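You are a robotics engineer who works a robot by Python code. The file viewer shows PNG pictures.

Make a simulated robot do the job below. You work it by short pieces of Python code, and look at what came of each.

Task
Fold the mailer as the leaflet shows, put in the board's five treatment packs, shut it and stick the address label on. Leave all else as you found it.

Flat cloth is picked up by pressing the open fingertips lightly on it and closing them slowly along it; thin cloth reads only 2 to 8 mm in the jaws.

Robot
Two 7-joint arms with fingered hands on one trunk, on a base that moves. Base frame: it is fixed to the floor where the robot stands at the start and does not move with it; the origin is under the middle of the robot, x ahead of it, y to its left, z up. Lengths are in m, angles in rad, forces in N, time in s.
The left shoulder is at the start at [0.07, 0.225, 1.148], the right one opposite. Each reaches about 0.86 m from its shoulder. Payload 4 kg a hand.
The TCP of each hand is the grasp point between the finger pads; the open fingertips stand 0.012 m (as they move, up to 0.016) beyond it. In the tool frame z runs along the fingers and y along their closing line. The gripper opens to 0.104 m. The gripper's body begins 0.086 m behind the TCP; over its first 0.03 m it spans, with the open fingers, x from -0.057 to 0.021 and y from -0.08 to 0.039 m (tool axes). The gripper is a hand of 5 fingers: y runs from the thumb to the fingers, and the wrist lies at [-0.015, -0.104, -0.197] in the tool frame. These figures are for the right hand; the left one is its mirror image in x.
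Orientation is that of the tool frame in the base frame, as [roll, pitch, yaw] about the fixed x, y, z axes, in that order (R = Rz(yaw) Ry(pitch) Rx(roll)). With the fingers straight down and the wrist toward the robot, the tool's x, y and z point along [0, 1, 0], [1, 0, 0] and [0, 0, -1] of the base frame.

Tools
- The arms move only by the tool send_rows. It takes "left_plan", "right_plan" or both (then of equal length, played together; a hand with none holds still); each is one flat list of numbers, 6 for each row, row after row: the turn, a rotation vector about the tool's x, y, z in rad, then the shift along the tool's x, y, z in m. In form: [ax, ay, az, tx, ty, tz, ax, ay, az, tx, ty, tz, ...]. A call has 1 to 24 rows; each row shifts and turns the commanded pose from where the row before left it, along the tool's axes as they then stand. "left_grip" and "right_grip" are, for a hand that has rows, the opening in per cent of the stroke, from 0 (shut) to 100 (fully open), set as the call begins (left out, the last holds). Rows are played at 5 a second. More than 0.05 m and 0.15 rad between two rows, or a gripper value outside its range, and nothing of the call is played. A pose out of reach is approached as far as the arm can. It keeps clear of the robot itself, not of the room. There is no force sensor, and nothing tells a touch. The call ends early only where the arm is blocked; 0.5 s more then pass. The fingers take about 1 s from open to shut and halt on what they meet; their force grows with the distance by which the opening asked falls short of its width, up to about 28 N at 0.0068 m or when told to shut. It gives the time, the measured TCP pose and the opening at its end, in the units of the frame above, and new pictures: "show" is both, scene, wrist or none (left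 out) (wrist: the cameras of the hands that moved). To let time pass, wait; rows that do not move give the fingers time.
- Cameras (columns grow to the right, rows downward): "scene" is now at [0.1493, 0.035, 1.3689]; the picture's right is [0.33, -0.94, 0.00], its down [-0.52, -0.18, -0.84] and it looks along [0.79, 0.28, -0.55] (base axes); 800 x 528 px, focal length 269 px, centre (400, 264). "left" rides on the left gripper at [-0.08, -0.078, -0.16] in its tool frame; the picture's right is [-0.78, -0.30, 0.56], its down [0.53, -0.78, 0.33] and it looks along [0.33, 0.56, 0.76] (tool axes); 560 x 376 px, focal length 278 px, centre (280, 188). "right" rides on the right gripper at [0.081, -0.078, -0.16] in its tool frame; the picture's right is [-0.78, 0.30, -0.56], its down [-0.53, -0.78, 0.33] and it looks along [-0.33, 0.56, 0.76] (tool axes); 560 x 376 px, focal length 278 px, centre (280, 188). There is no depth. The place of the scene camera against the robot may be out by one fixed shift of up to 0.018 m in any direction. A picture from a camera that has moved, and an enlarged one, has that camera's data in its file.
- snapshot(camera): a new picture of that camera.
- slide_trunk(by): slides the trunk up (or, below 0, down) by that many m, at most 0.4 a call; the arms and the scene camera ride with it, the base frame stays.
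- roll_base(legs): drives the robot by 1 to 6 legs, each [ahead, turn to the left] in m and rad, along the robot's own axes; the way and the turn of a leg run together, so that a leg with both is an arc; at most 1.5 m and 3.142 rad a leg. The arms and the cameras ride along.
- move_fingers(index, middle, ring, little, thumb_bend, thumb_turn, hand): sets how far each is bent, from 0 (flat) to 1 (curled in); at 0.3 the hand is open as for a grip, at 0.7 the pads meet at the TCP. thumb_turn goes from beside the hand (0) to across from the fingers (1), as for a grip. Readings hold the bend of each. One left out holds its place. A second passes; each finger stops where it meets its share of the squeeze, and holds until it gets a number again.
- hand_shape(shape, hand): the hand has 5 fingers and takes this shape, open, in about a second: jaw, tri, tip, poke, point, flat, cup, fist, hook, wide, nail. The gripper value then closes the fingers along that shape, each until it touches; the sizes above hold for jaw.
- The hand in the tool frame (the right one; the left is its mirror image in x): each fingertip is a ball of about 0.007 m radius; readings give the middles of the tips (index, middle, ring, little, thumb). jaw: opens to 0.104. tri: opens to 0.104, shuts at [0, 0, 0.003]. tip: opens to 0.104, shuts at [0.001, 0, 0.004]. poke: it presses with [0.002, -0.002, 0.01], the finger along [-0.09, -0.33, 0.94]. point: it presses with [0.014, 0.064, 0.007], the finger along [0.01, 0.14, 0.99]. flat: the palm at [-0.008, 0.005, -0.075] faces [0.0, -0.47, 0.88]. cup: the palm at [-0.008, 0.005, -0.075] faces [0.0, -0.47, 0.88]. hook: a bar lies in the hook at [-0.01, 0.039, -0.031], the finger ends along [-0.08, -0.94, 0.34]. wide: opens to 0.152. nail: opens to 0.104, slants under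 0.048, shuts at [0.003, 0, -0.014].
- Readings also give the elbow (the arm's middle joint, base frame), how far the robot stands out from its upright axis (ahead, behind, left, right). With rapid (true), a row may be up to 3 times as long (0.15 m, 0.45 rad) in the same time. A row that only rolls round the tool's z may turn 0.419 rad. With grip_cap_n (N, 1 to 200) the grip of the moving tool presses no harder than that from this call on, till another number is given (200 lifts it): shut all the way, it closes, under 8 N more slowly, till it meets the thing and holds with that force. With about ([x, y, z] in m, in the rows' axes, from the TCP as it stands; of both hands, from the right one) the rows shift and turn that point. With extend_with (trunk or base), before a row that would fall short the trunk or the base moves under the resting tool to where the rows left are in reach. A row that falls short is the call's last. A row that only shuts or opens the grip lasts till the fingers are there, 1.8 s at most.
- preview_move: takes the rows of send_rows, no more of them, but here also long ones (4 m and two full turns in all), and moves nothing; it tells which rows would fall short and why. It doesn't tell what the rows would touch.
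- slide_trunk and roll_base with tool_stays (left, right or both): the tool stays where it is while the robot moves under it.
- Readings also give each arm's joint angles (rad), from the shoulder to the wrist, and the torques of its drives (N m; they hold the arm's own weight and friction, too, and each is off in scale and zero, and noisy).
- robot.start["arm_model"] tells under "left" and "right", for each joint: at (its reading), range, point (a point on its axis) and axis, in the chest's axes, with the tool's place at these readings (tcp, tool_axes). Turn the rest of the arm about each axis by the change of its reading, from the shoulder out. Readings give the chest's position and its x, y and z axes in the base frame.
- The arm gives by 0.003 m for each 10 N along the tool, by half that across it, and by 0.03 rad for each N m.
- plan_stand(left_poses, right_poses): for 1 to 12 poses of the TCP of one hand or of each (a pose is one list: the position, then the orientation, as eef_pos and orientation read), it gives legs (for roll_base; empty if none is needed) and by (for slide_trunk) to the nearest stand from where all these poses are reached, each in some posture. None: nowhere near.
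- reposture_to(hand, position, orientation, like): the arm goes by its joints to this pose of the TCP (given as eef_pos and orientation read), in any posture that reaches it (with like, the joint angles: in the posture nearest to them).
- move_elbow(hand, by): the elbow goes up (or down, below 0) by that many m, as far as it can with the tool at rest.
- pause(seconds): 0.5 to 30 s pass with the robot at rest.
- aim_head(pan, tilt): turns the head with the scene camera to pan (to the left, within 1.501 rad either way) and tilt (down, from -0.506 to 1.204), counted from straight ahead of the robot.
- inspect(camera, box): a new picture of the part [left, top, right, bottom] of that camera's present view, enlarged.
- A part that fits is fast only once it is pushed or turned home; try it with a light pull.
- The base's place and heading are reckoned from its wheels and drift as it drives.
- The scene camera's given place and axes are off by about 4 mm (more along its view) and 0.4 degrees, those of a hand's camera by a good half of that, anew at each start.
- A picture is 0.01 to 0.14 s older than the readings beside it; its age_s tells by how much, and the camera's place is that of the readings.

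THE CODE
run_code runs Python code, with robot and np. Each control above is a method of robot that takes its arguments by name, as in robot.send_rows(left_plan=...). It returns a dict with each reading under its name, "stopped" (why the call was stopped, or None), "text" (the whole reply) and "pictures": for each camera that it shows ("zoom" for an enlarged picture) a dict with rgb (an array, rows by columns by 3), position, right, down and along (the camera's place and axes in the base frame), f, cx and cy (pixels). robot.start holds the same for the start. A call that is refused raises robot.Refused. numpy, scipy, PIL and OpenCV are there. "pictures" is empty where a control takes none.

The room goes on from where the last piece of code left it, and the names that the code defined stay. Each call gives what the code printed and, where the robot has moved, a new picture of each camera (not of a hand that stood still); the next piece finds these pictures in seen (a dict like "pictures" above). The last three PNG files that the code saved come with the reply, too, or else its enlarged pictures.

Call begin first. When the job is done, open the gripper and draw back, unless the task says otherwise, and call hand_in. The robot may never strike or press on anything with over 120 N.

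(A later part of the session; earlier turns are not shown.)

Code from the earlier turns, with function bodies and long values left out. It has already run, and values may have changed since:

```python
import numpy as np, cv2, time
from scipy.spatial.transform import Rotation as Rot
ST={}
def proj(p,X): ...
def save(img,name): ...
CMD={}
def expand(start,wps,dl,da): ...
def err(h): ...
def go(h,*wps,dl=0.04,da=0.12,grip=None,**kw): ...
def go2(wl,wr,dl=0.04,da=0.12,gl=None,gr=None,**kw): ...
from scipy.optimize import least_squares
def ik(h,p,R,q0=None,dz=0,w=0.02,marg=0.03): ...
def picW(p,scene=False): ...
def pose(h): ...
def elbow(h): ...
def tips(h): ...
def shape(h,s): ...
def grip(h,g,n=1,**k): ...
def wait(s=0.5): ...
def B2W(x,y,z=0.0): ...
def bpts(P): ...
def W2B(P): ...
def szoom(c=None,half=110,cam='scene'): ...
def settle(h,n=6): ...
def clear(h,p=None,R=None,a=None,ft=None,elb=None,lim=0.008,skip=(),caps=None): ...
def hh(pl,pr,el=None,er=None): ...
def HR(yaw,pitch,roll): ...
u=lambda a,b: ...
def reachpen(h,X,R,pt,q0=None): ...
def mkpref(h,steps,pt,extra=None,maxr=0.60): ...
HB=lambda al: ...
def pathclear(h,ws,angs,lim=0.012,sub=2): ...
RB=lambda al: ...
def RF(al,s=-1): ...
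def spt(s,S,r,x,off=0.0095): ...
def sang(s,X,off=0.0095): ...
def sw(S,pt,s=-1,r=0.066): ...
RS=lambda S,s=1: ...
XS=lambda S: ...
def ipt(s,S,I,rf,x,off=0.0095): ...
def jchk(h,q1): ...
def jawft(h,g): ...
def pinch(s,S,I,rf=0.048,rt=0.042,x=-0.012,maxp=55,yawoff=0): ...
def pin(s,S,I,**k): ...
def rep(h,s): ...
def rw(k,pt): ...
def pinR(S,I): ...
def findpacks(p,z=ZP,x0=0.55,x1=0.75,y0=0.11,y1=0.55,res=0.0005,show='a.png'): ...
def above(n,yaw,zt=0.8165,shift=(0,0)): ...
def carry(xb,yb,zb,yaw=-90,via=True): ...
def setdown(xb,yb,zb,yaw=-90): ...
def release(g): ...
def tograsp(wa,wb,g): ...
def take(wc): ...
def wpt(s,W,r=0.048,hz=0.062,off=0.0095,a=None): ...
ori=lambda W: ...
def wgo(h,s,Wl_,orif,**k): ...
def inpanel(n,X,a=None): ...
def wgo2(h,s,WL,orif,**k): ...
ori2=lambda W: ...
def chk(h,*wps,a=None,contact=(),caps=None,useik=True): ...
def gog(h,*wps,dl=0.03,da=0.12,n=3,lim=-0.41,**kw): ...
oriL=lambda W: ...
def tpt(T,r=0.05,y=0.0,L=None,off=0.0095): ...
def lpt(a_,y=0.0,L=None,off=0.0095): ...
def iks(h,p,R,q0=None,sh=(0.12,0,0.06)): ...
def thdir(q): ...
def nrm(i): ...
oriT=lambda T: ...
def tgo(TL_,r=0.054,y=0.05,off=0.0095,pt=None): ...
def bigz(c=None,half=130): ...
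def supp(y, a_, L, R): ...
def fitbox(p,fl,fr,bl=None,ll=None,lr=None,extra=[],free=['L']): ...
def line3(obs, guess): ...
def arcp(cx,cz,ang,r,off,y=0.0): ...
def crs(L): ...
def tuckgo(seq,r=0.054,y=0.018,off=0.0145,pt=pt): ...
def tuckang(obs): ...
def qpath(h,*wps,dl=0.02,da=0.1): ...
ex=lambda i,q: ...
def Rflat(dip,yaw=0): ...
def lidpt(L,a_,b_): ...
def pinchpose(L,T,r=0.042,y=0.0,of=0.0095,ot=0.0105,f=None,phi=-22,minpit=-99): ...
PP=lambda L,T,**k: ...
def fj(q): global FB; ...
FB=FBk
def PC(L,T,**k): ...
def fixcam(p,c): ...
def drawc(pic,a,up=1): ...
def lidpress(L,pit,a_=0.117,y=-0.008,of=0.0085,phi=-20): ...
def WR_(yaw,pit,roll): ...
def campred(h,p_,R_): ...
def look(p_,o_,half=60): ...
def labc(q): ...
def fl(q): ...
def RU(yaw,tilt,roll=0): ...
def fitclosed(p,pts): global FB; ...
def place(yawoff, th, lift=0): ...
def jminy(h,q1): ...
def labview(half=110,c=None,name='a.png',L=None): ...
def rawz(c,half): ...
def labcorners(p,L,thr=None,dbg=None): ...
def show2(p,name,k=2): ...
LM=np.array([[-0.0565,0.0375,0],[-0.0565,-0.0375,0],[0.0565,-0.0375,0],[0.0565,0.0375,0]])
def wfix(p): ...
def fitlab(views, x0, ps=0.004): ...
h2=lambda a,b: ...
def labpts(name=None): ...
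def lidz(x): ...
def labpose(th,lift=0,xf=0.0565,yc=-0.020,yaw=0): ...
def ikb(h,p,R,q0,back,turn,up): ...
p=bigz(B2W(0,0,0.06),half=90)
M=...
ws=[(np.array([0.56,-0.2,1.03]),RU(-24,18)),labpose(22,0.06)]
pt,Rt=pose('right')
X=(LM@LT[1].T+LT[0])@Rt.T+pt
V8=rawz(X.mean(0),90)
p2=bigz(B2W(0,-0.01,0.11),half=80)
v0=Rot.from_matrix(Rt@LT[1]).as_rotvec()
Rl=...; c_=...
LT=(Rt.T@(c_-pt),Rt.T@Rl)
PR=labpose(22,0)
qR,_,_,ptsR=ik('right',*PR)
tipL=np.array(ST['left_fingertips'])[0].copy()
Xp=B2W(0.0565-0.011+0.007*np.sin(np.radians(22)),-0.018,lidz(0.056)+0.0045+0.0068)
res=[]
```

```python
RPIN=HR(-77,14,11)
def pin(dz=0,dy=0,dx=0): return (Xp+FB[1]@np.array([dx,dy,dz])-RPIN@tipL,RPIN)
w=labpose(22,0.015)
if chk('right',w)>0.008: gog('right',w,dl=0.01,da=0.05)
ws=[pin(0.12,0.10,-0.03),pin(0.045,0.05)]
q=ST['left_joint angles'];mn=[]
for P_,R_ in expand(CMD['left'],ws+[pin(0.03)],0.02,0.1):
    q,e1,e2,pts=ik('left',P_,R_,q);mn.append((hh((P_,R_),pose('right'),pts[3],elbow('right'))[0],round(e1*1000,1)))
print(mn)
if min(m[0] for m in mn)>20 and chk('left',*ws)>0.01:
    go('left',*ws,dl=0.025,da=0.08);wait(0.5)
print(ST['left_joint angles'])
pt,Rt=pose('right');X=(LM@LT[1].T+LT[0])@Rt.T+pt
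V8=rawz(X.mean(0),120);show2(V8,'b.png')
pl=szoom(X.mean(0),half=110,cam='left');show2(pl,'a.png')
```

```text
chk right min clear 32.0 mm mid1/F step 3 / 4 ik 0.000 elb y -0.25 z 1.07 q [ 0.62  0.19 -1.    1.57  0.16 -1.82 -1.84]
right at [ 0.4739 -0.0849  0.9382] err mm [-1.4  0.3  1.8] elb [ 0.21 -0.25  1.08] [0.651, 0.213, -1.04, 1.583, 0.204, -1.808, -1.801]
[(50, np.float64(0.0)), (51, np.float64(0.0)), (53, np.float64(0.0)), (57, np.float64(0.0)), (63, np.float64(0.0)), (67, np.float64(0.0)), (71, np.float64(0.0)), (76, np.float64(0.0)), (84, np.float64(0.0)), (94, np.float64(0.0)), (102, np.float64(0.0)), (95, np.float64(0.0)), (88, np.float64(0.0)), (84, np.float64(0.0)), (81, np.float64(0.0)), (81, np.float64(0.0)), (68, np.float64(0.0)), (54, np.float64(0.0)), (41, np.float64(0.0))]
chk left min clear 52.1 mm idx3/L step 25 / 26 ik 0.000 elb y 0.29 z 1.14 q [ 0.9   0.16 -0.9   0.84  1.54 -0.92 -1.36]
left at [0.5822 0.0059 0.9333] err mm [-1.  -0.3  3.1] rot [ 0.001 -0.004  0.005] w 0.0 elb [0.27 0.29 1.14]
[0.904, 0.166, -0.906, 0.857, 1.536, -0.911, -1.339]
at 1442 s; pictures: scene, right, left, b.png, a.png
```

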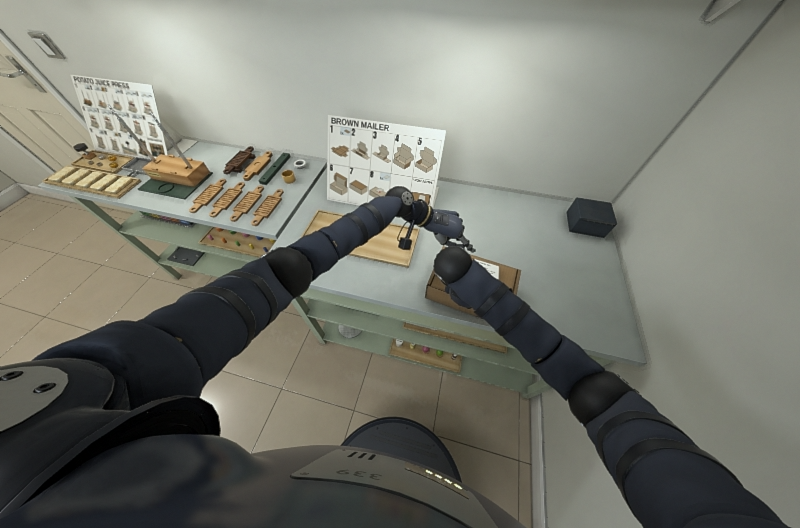

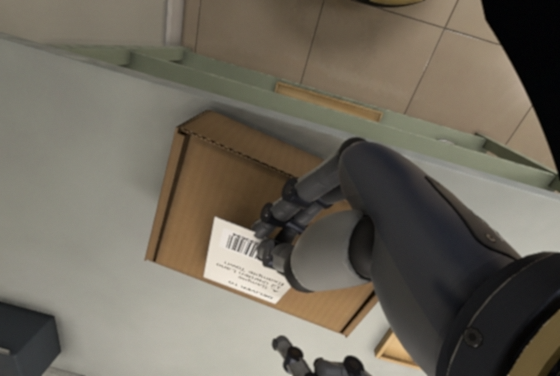

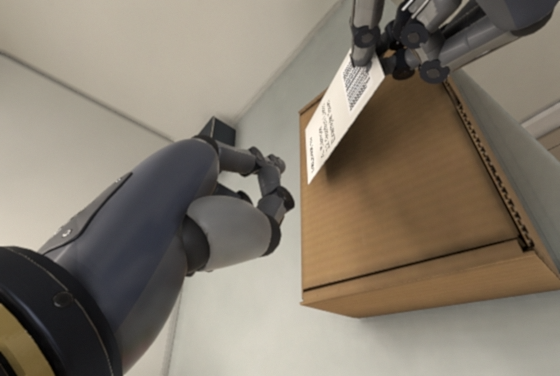

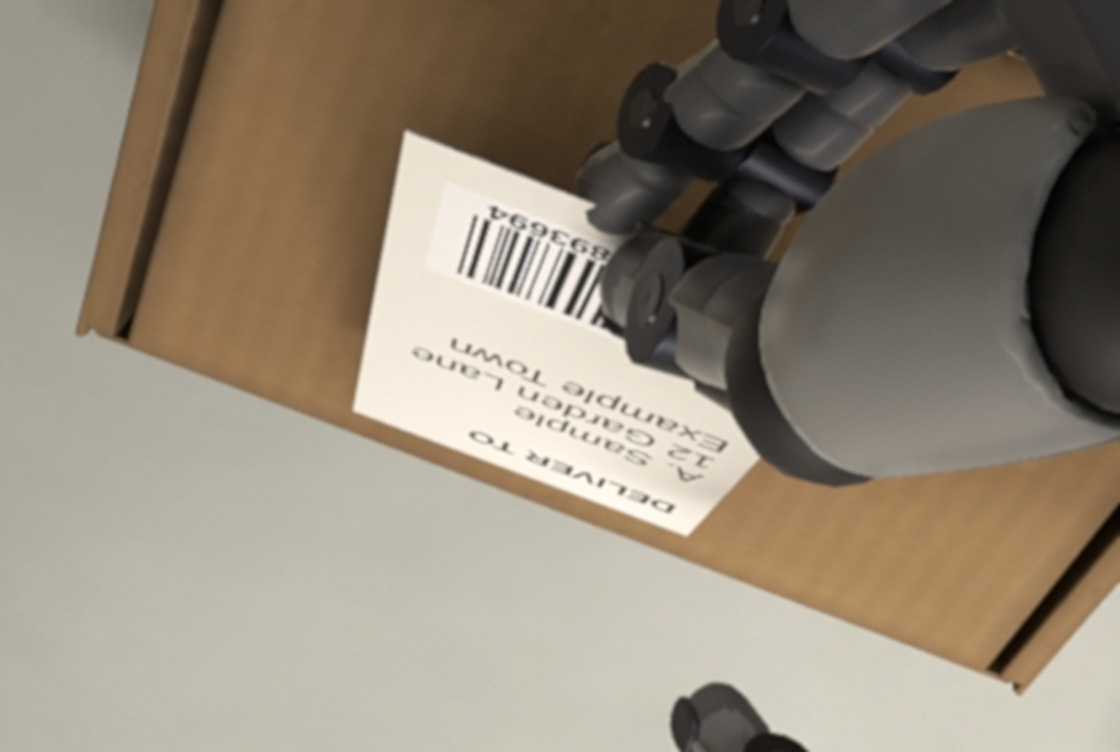

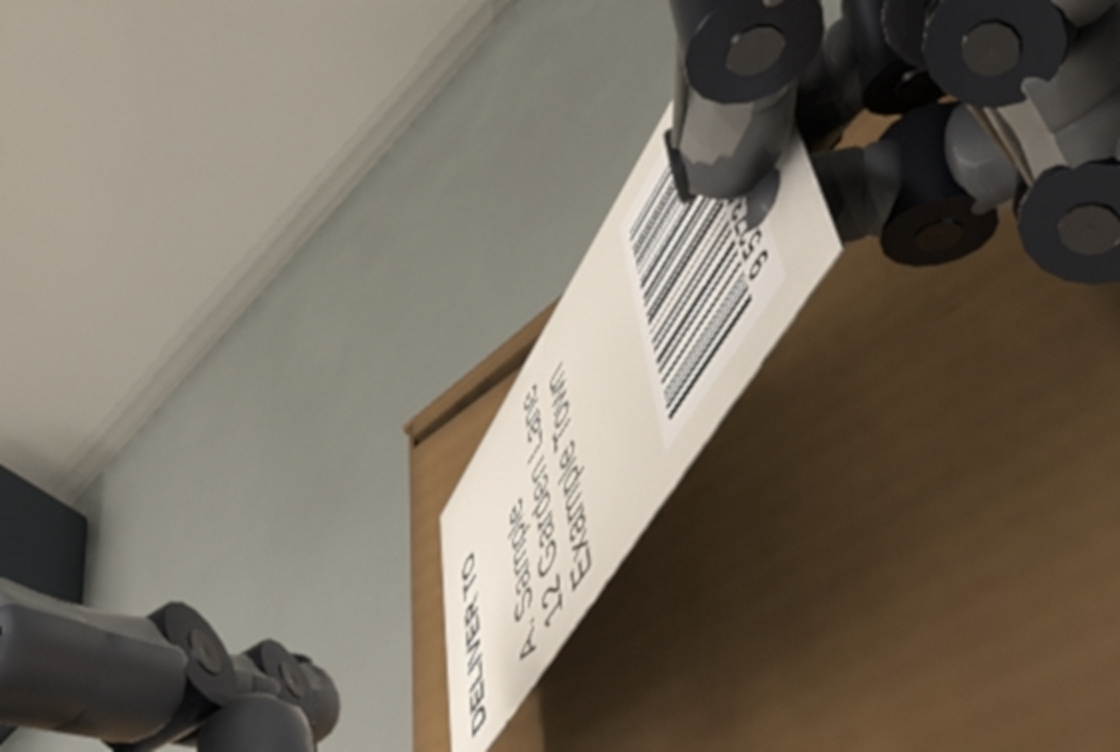

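```python
fr=picW(seen['right'],False);fl=fixcam(picW(seen['left'],False),'left')
def camoff(obs,ps=0.004):
    def f(o):
        r=list(o/ps*0.5)
        for p,i,uv in obs:
            X=bpts(M)[i];s=np.linalg.norm(X-p['position'])/p['f']*1000;r+=list((proj(p,X-o)-uv)*s)
        return np.array(r)
    s=least_squares(f,np.zeros(3));print('cam off',np.round(s.x*1000,1),'res',np.round(f(s.x)[3:],1));return s.x
def shifted(p,o):
    q=dict(p);q['position']=np.array(p['position'])+o;return q
oR=camoff([(wfix(V8),1,h2(78,335)),(wfix(V8),0,h2(1022,694)),(wfix(fr),3,(176,127))])
oL=camoff([(pl,1,h2(404,430)),(fl,0,(301,305)),(fl,2,(533,248))])
v0=Rot.from_matrix(Rt@LT[1]).as_rotvec()
c_,Rl=fitlab([(shifted(wfix(V8),oR),{1:h2(406,130),2:h2(354,411),3:h2(689,536)},[(0,3,*h2(760,462)),(0,1,*h2(590,202))],False),
  (shifted(pl,oL),{2:h2(441,517),0:h2(843,247)},[(1,2,*h2(671,103)),(0,3,*h2(487,750)),(2,3,*h2(452,750))],False)],np.r_[X.mean(0),v0])
print(W2B(c_),Rot.from_matrix(FB[1].T@Rl).as_euler('xyz',degrees=True));print('TCP in label frame',Rl.T@(pt+oR-c_))
print(W2B(LM@Rl.T+c_))
```

```text
cam off [-3.7 -2.   1.6] res [-0.3 -1.1 -0.   0.7  0.3  0.4]
cam off [-5.9 -3.5  5.7] res [ 0.9 -2.  -0.2 -2.1 -0.5  3.1]
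res mm [ 0.   0.3  0.1  0.2 -0.1  0.3 -0.3  0.1  0.2 -0.   0.1 -0.1  0.3 -0.2  0.3] off []
[-0.0023 -0.0186  0.1155] [ 1.5517 21.9686  3.0499]
TCP in label frame [-0.053   0.004   0.0004]
[[-0.0563  0.0161  0.1376]
 [-0.053  -0.0588  0.1357]
 [ 0.0516 -0.0532  0.0934]
 [ 0.0484  0.0217  0.0953]]
at 1442 s; pictures: none, as the robot has not moved
```

```python
LT=(Rt.T@(c_-pt-oR),Rt.T@Rl)
eR=err('right')[0]
def labcmd(th,lift=0,**k):
    P_,R_=labpose(th,lift,**k);return P_-oR-eR,R_
w=labcmd(22,0.004)
if chk('right',w)>0.008: gog('right',w,dl=0.005,da=0.03)
w=pin(0.028,0.0,0.004)
print(hh(w,pose('right')))
go('left',w,dl=0.015);wait(0.5)
def both(hr=120,hl=110):
    global V8,pl,pt,Rt,X
    pt,Rt=pose('right');X=(LM@LT[1].T+LT[0])@Rt.T+pt
    V8=rawz(X.mean(0)+[0.01,0,0],hr);show2(V8,'b.png')
    pl=szoom(X.mean(0),half=hl,cam='left');show2(pl,'a.png')
both()
print(W2B(X+oR));print('left tip',W2B(tips('left')[0]),proj(shifted(wfix(V8),oR),tips('left')[0])*2)
```

```text
chk right min clear 17.2 mm mid1/F step 1 / 2 ik 0.000 elb y -0.25 z 1.08 q [ 0.66  0.17 -1.05  1.49  0.18 -1.79 -1.78]
right at [ 0.4809 -0.0844  0.9255] err mm [-1.1  0.5  1.8] elb [ 0.21 -0.24  1.08] [0.66, 0.178, -1.049, 1.497, 0.183, -1.791, -1.777]
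(29, 'cam', 'cuff')
left at [ 0.5783 -0.0439  0.9158] err mm [-1.8 -0.1  2.6] rot [ 0.001 -0.006  0.004] w 0.0 elb [0.27 0.24 1.14]
[[-0.0477  0.0173  0.1236]
 [-0.0478 -0.0577  0.1233]
 [ 0.0571 -0.0576  0.0813]
 [ 0.0572  0.0174  0.0816]]
left tip [ 0.0504 -0.0185  0.1194] [473.7682 579.1216]
at 1444 s; pictures: scene, right, left, b.png, a.png
```

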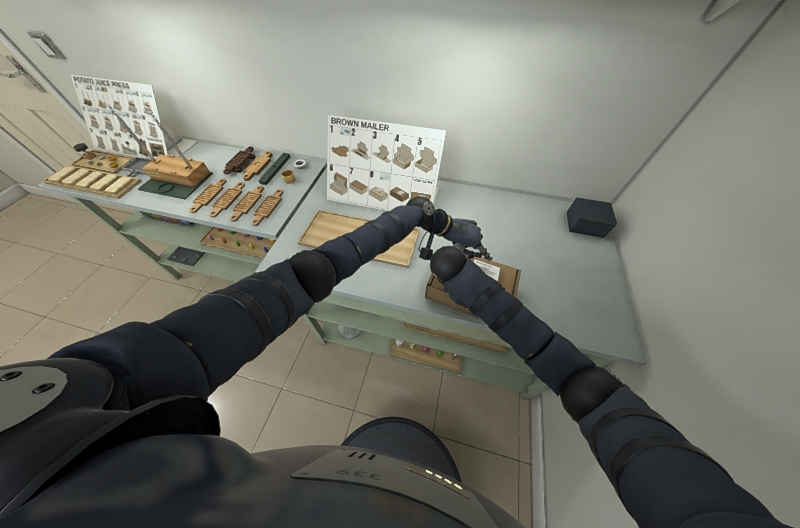

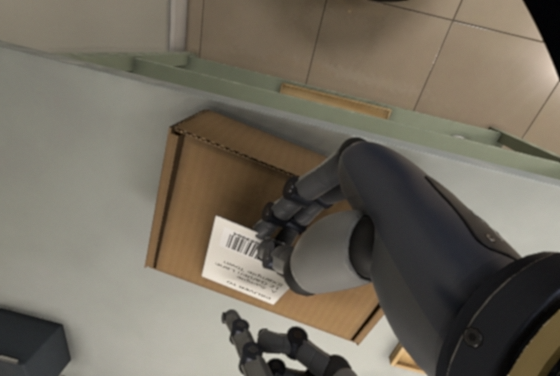

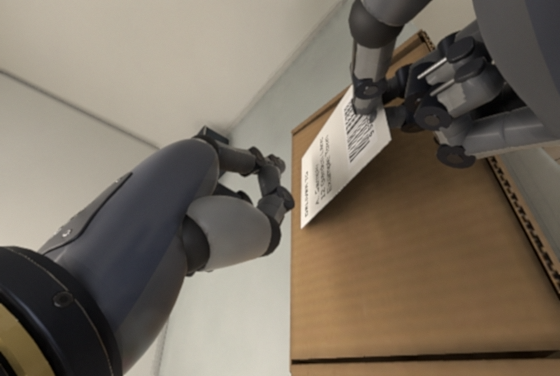

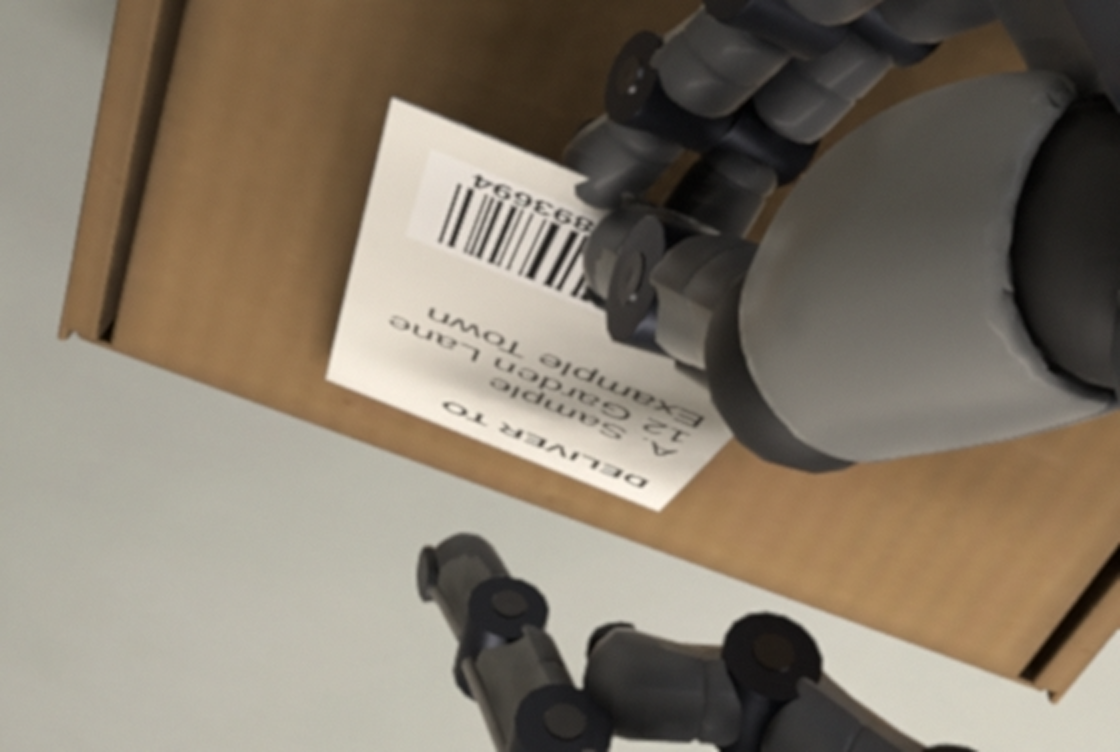

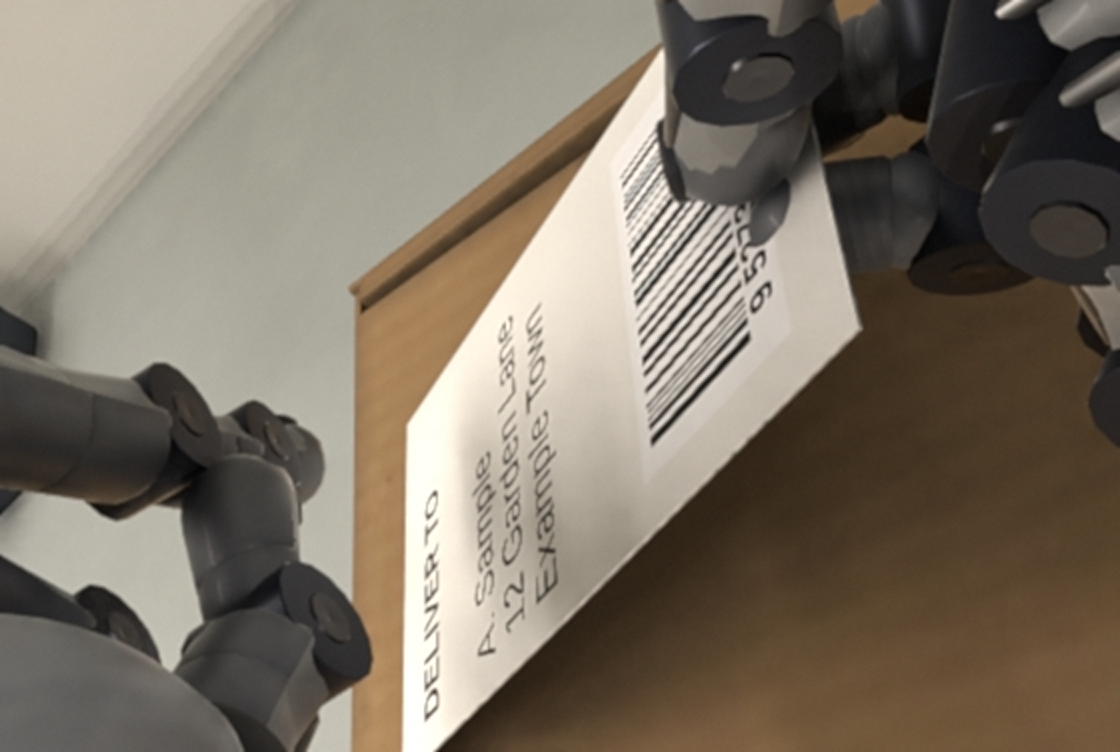

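```python
gog('right',labcmd(22,-0.0008),dl=0.003)
eL=err('left')[0]
def lpin(x,y,z,R_=None):
    R_=RPIN if R_ is None else R_
    return (B2W(x,y,z)-R_@tipL-eL,R_)
go('left',lpin(0.047,-0.018,0.095),dl=0.008);wait(0.5)
both(100,110)
print(W2B(X+oR));print('left tip',W2B(tips('left')[0]),proj(shifted(wfix(V8),oR),tips('left')[0])*2,np.round(ST['left_fingertips'][0],4))
```

```text
right at [ 0.4788 -0.0856  0.9196] err mm [-3.1 -0.7  0.7] elb [ 0.21 -0.24  1.08] [0.654, 0.178, -1.052, 1.485, 0.18, -1.777, -1.775]
left at [ 0.5746 -0.0443  0.8918] err mm [-2.4 -1.2  3.1] rot [-0.    -0.004  0.004] w 0.0 elb [0.27 0.23 1.14]
[[-0.0495  0.0166  0.1184]
 [-0.0496 -0.0584  0.1181]
 [ 0.0553 -0.0584  0.0761]
 [ 0.0554  0.0166  0.0764]]
left tip [ 0.0471 -0.0194  0.0957] [490.4908 520.733 ] [-0.0134  0.0581  0.0038]
at 1447 s; pictures: scene, right, left, b.png, a.png
```

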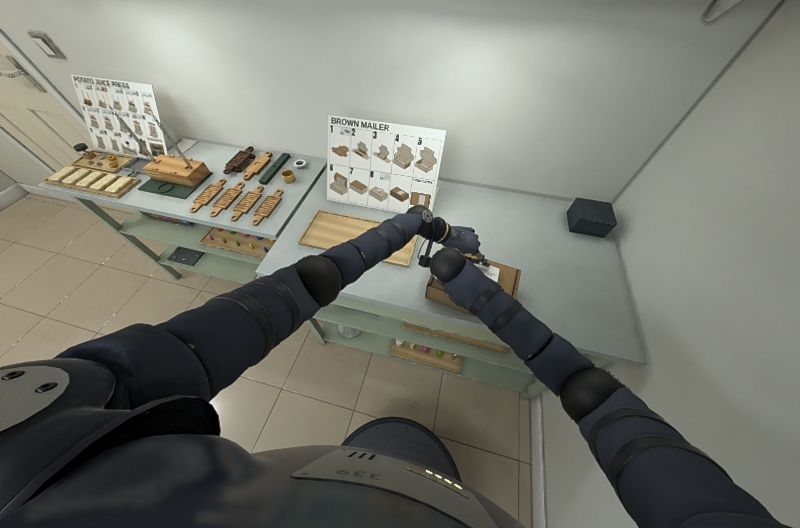

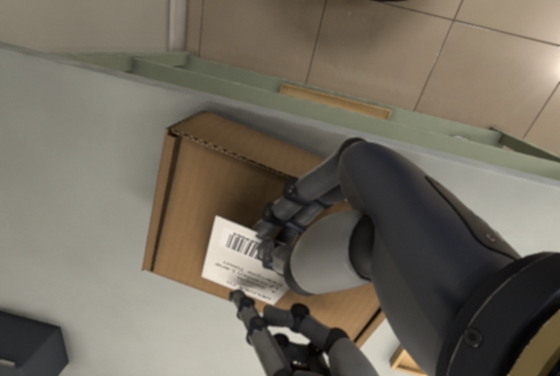

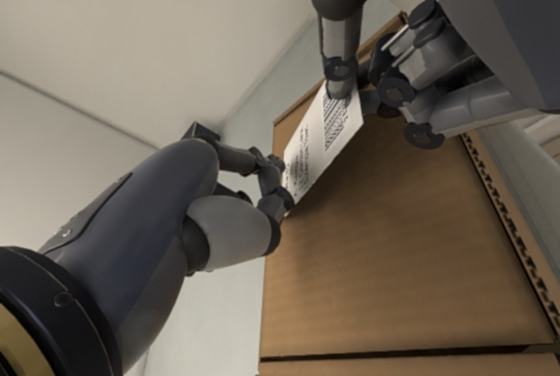

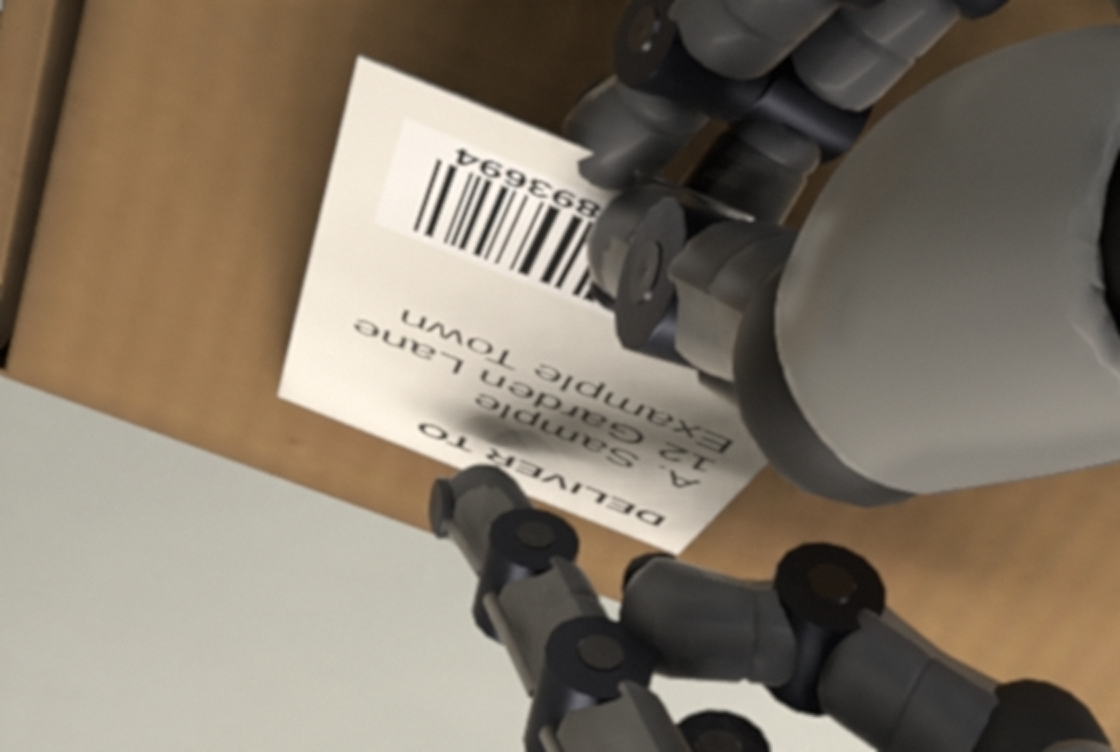

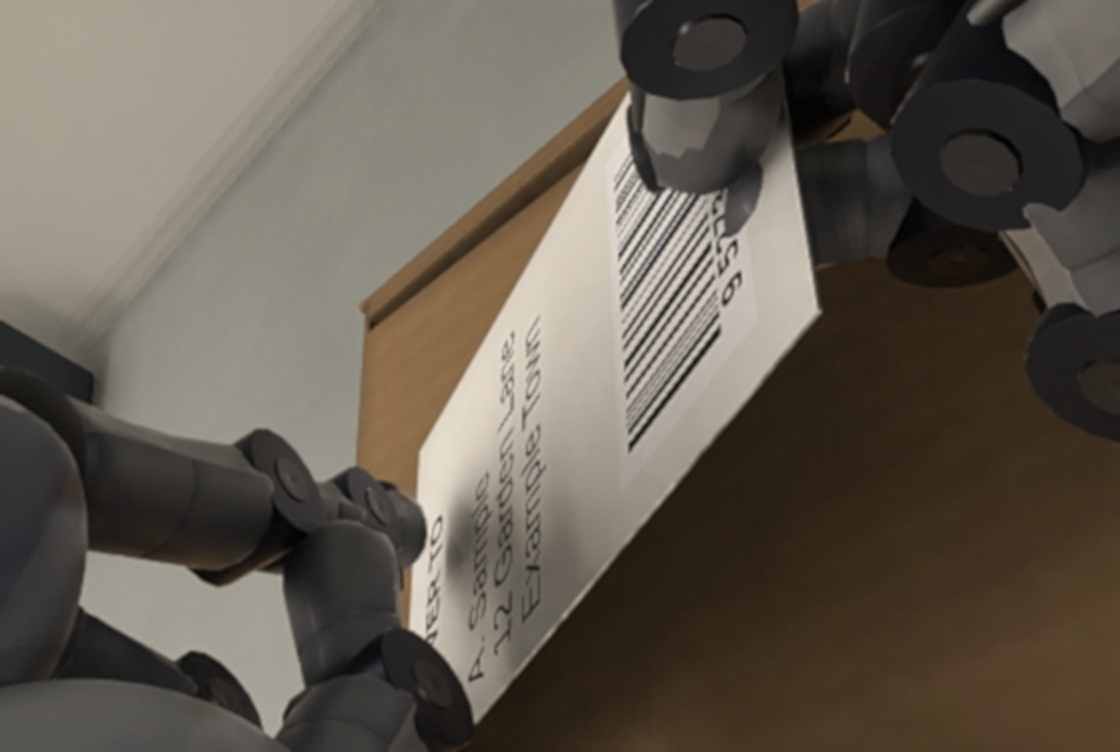

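```python
eL=err('left')[0]
for z in (0.090,0.087,0.084):
    go('left',lpin(0.046,-0.018,z),dl=0.003);wait(0.5)
    print(z,'left tip',W2B(tips('left')[0]),np.round(ST['left_fingertips'][0],4),'R err',np.round(err('right')[0]*1000,1),np.round(np.array(ST['right_fingertips'])[[0,1,4]].ravel(),4))
both(100,110)
```

```text
left at [ 0.574  -0.0424  0.8846] err mm [-2.4 -0.8  1.7] rot [-0.    -0.004  0.005] w 0.0 elb [0.27 0.23 1.14]
0.09 left tip [ 0.047  -0.02    0.0923] [-0.0126  0.0616  0.0006] R err [-2.8 -0.5  1. ] [ 0.0091  0.0035  0.0035 -0.0089  0.0041  0.0032 -0.0002 -0.0076  0.0018]
left at [ 0.5745 -0.0413  0.8829] err mm [-1.8  0.3  3. ] rot [ 0.002 -0.002  0.004] w 0.0959 elb [0.27 0.23 1.13]
0.087 left tip [ 0.0468 -0.0211  0.0916] [-0.0137  0.0638 -0.0003] R err [-2.8 -0.5  1.1] [ 0.0091  0.0035  0.0035 -0.0089  0.0041  0.0032 -0.0002 -0.0076  0.0018]
left at [ 0.5748 -0.0433  0.88  ] err mm [-1.6 -1.8  3.1] rot [ 0.001 -0.003  0.004] w 0.0001 elb [0.27 0.23 1.14]
0.084 left tip [ 0.0462 -0.0221  0.0883] [-0.0143  0.0626  0.0002] R err [-2.9 -0.5  1. ] [ 0.0091  0.0035  0.0035 -0.0089  0.0041  0.0032 -0.0002 -0.0076  0.0018]
at 1450 s; pictures: scene, left, b.png, a.png
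```

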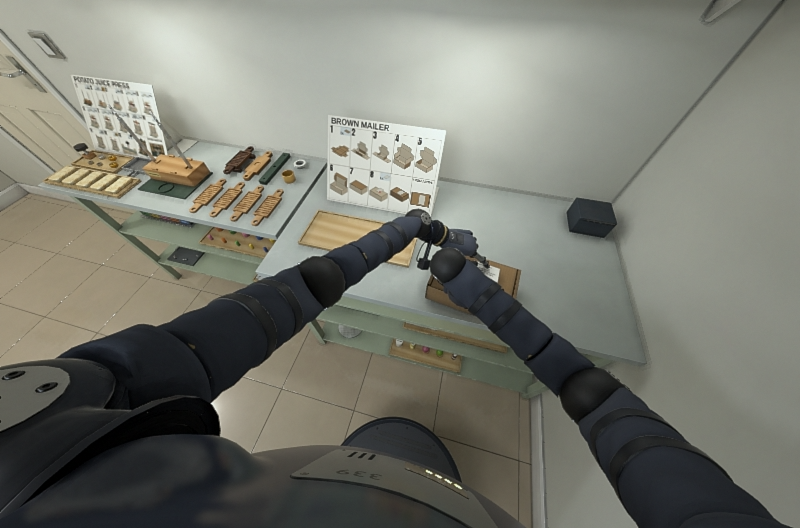

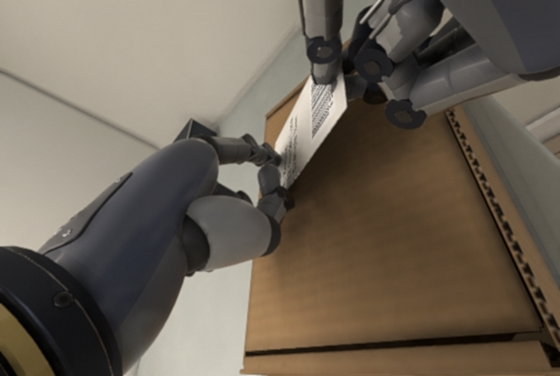

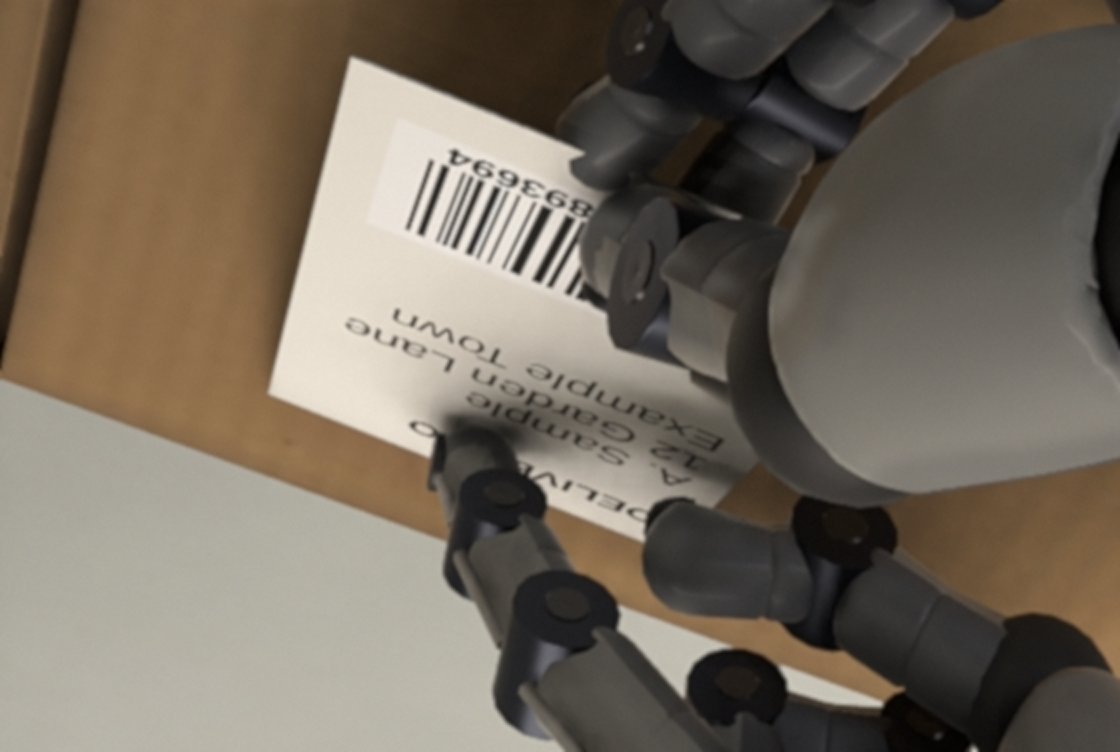

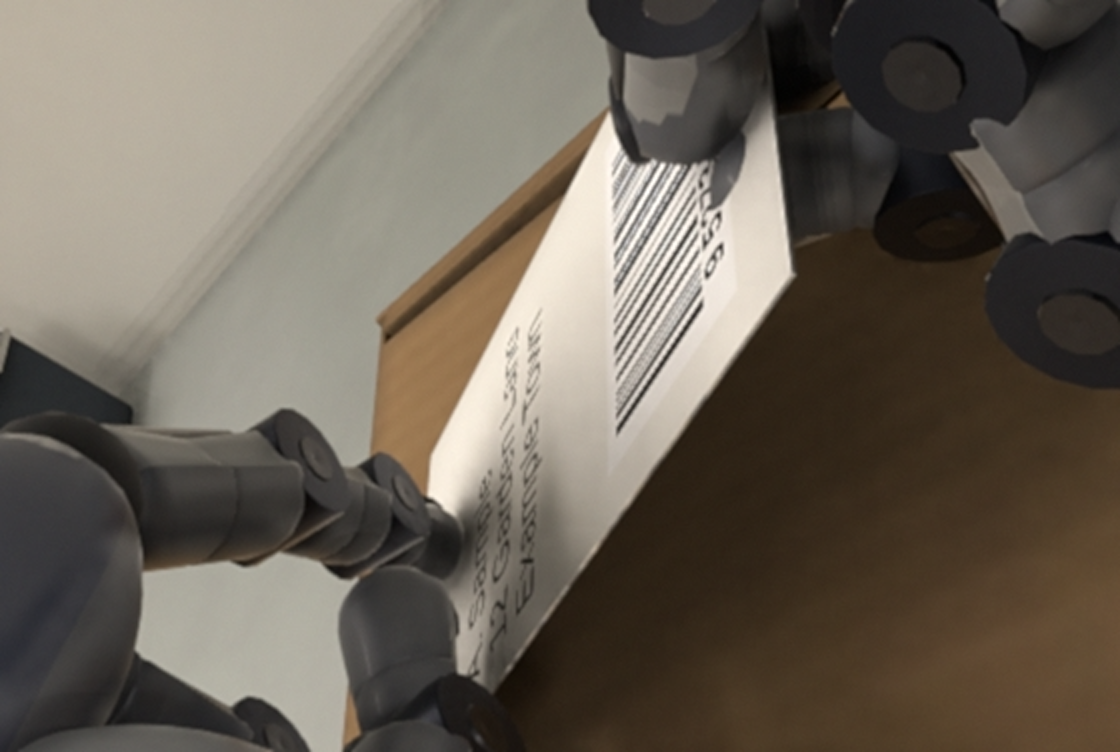

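```python
go('left',lpin(0.046,-0.018,0.0815),dl=0.003);wait(0.5)
print('left tip',W2B(tips('left')[0]),np.round(ST['left_fingertips'][0],4))
both(100,110);im0=cv2.resize(V8['rgb'],None,fx=2,fy=2);save(im0,'c.png')
grip('right',10,n=4);settle('right')
print(np.round(np.array(ST['right_fingertips'])[[0,1,4]],4),ST['right_gripper_width'])
print('left tip',W2B(tips('left')[0]),np.round(ST['left_fingertips'][0],4))
both(100,110)
```

```text
left at [ 0.5753 -0.042   0.8783] err mm [-1.  -0.5  3.9] rot [-0.006 -0.005  0.006] w 0.0001 elb [0.27 0.23 1.14]
left tip [ 0.0483 -0.0218  0.087 ] [-0.0132  0.0638  0.0006]
right at [ 0.4789 -0.0855  0.92  ] err mm [-3.  -0.5  1.1] rot [ 0.004 -0.003 -0.002] w 0.009 elb [ 0.21 -0.24  1.08]
[[ 0.0095  0.0107  0.0033]
 [-0.0083  0.0086  0.0031]
 [ 0.0004 -0.0111  0.0014]] 0.0089
left tip [ 0.0466 -0.0214  0.0862] [-0.0143  0.0621  0.0003]
at 1454 s; pictures: scene, right, left, c.png, b.png, a.png
```

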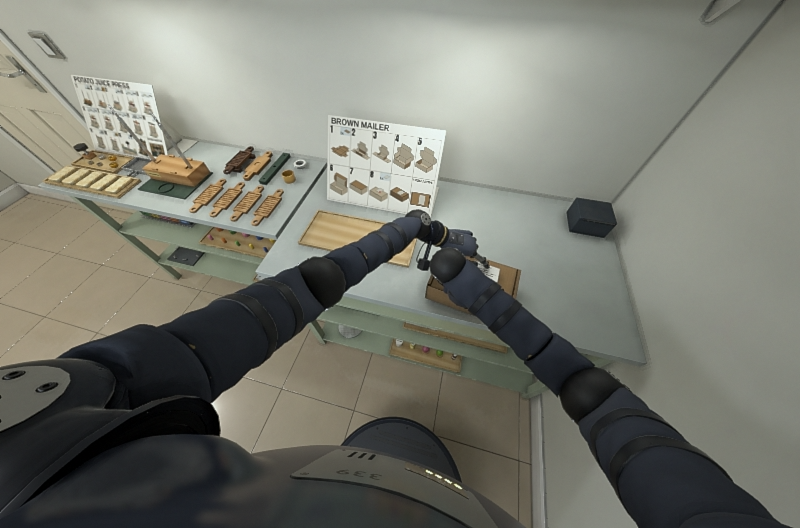

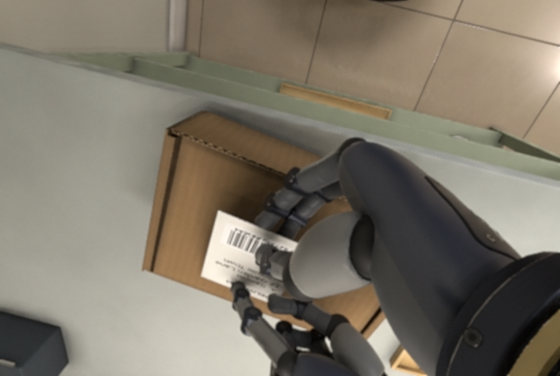

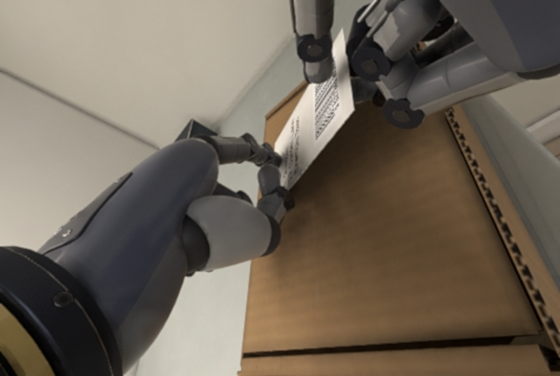

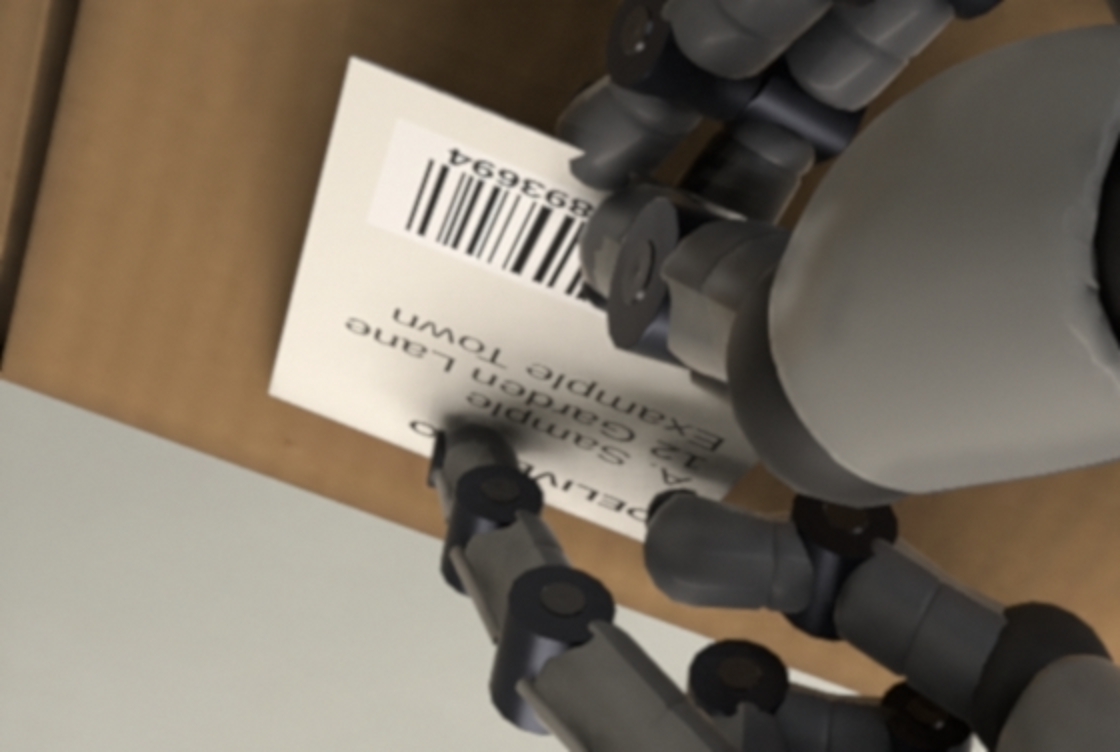

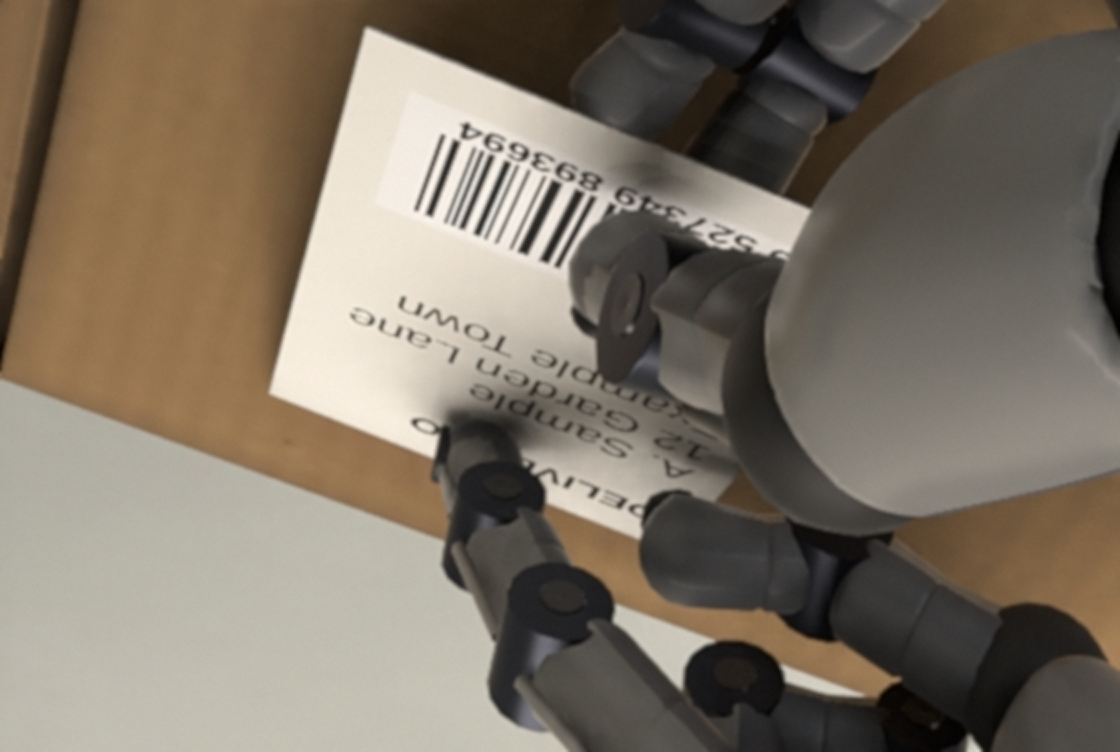

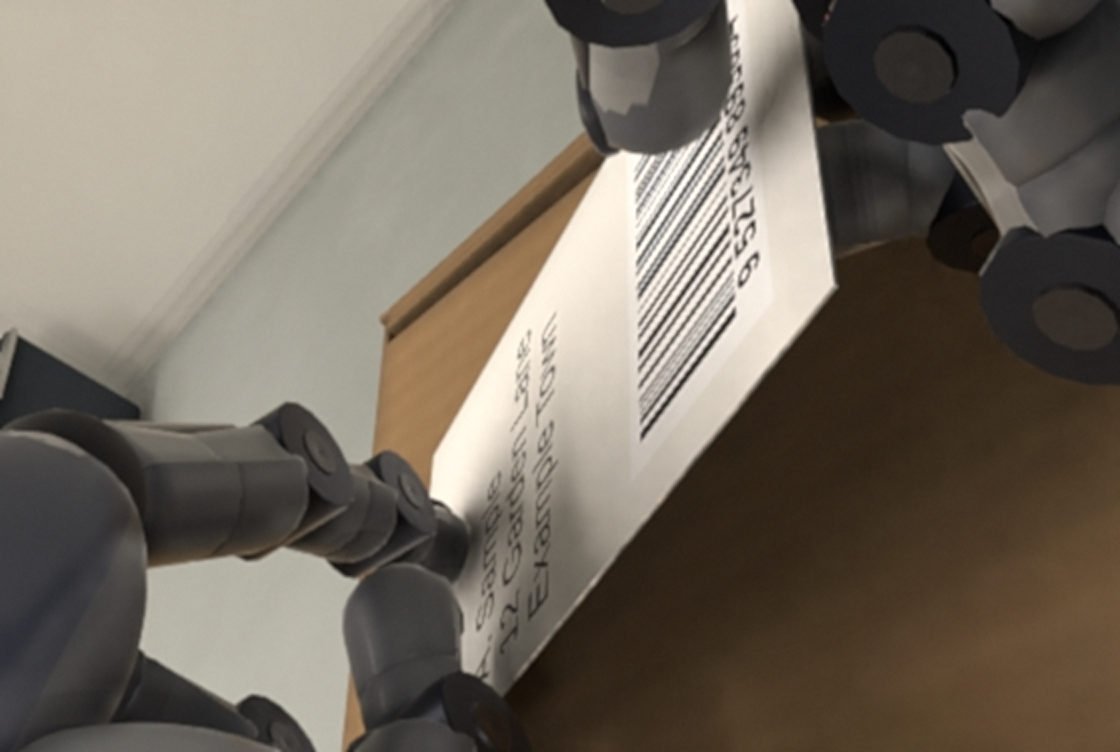

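```python
P0,R0=CMD['right']
bx=FB[1]@np.array([1.,0,0])
go2([lpin(0.046,-0.018,0.0805)],[(P0-0.012*bx+[0,0,0.002],R0)],dl=0.003);wait(0.5)
print('left tip',W2B(tips('left')[0]),np.round(ST['left_fingertips'][0],4))
both(110,110)
```

```text
left at [ 0.5751 -0.0433  0.8772] err mm [-1.3 -1.7  3.8] rot [-0.006 -0.004  0.004] w 0.096 elb [0.27 0.22 1.14]
right at [ 0.4685 -0.084   0.9222] err mm [-1.6 -0.8  1.3] rot [ 0.004 -0.005  0.002] w 0.0071 elb [ 0.21 -0.24  1.08]
left tip [ 0.0469 -0.0215  0.0855] [-0.0143  0.0621  0.0003]
at 1456 s; pictures: scene, right, b.png, a.png
```

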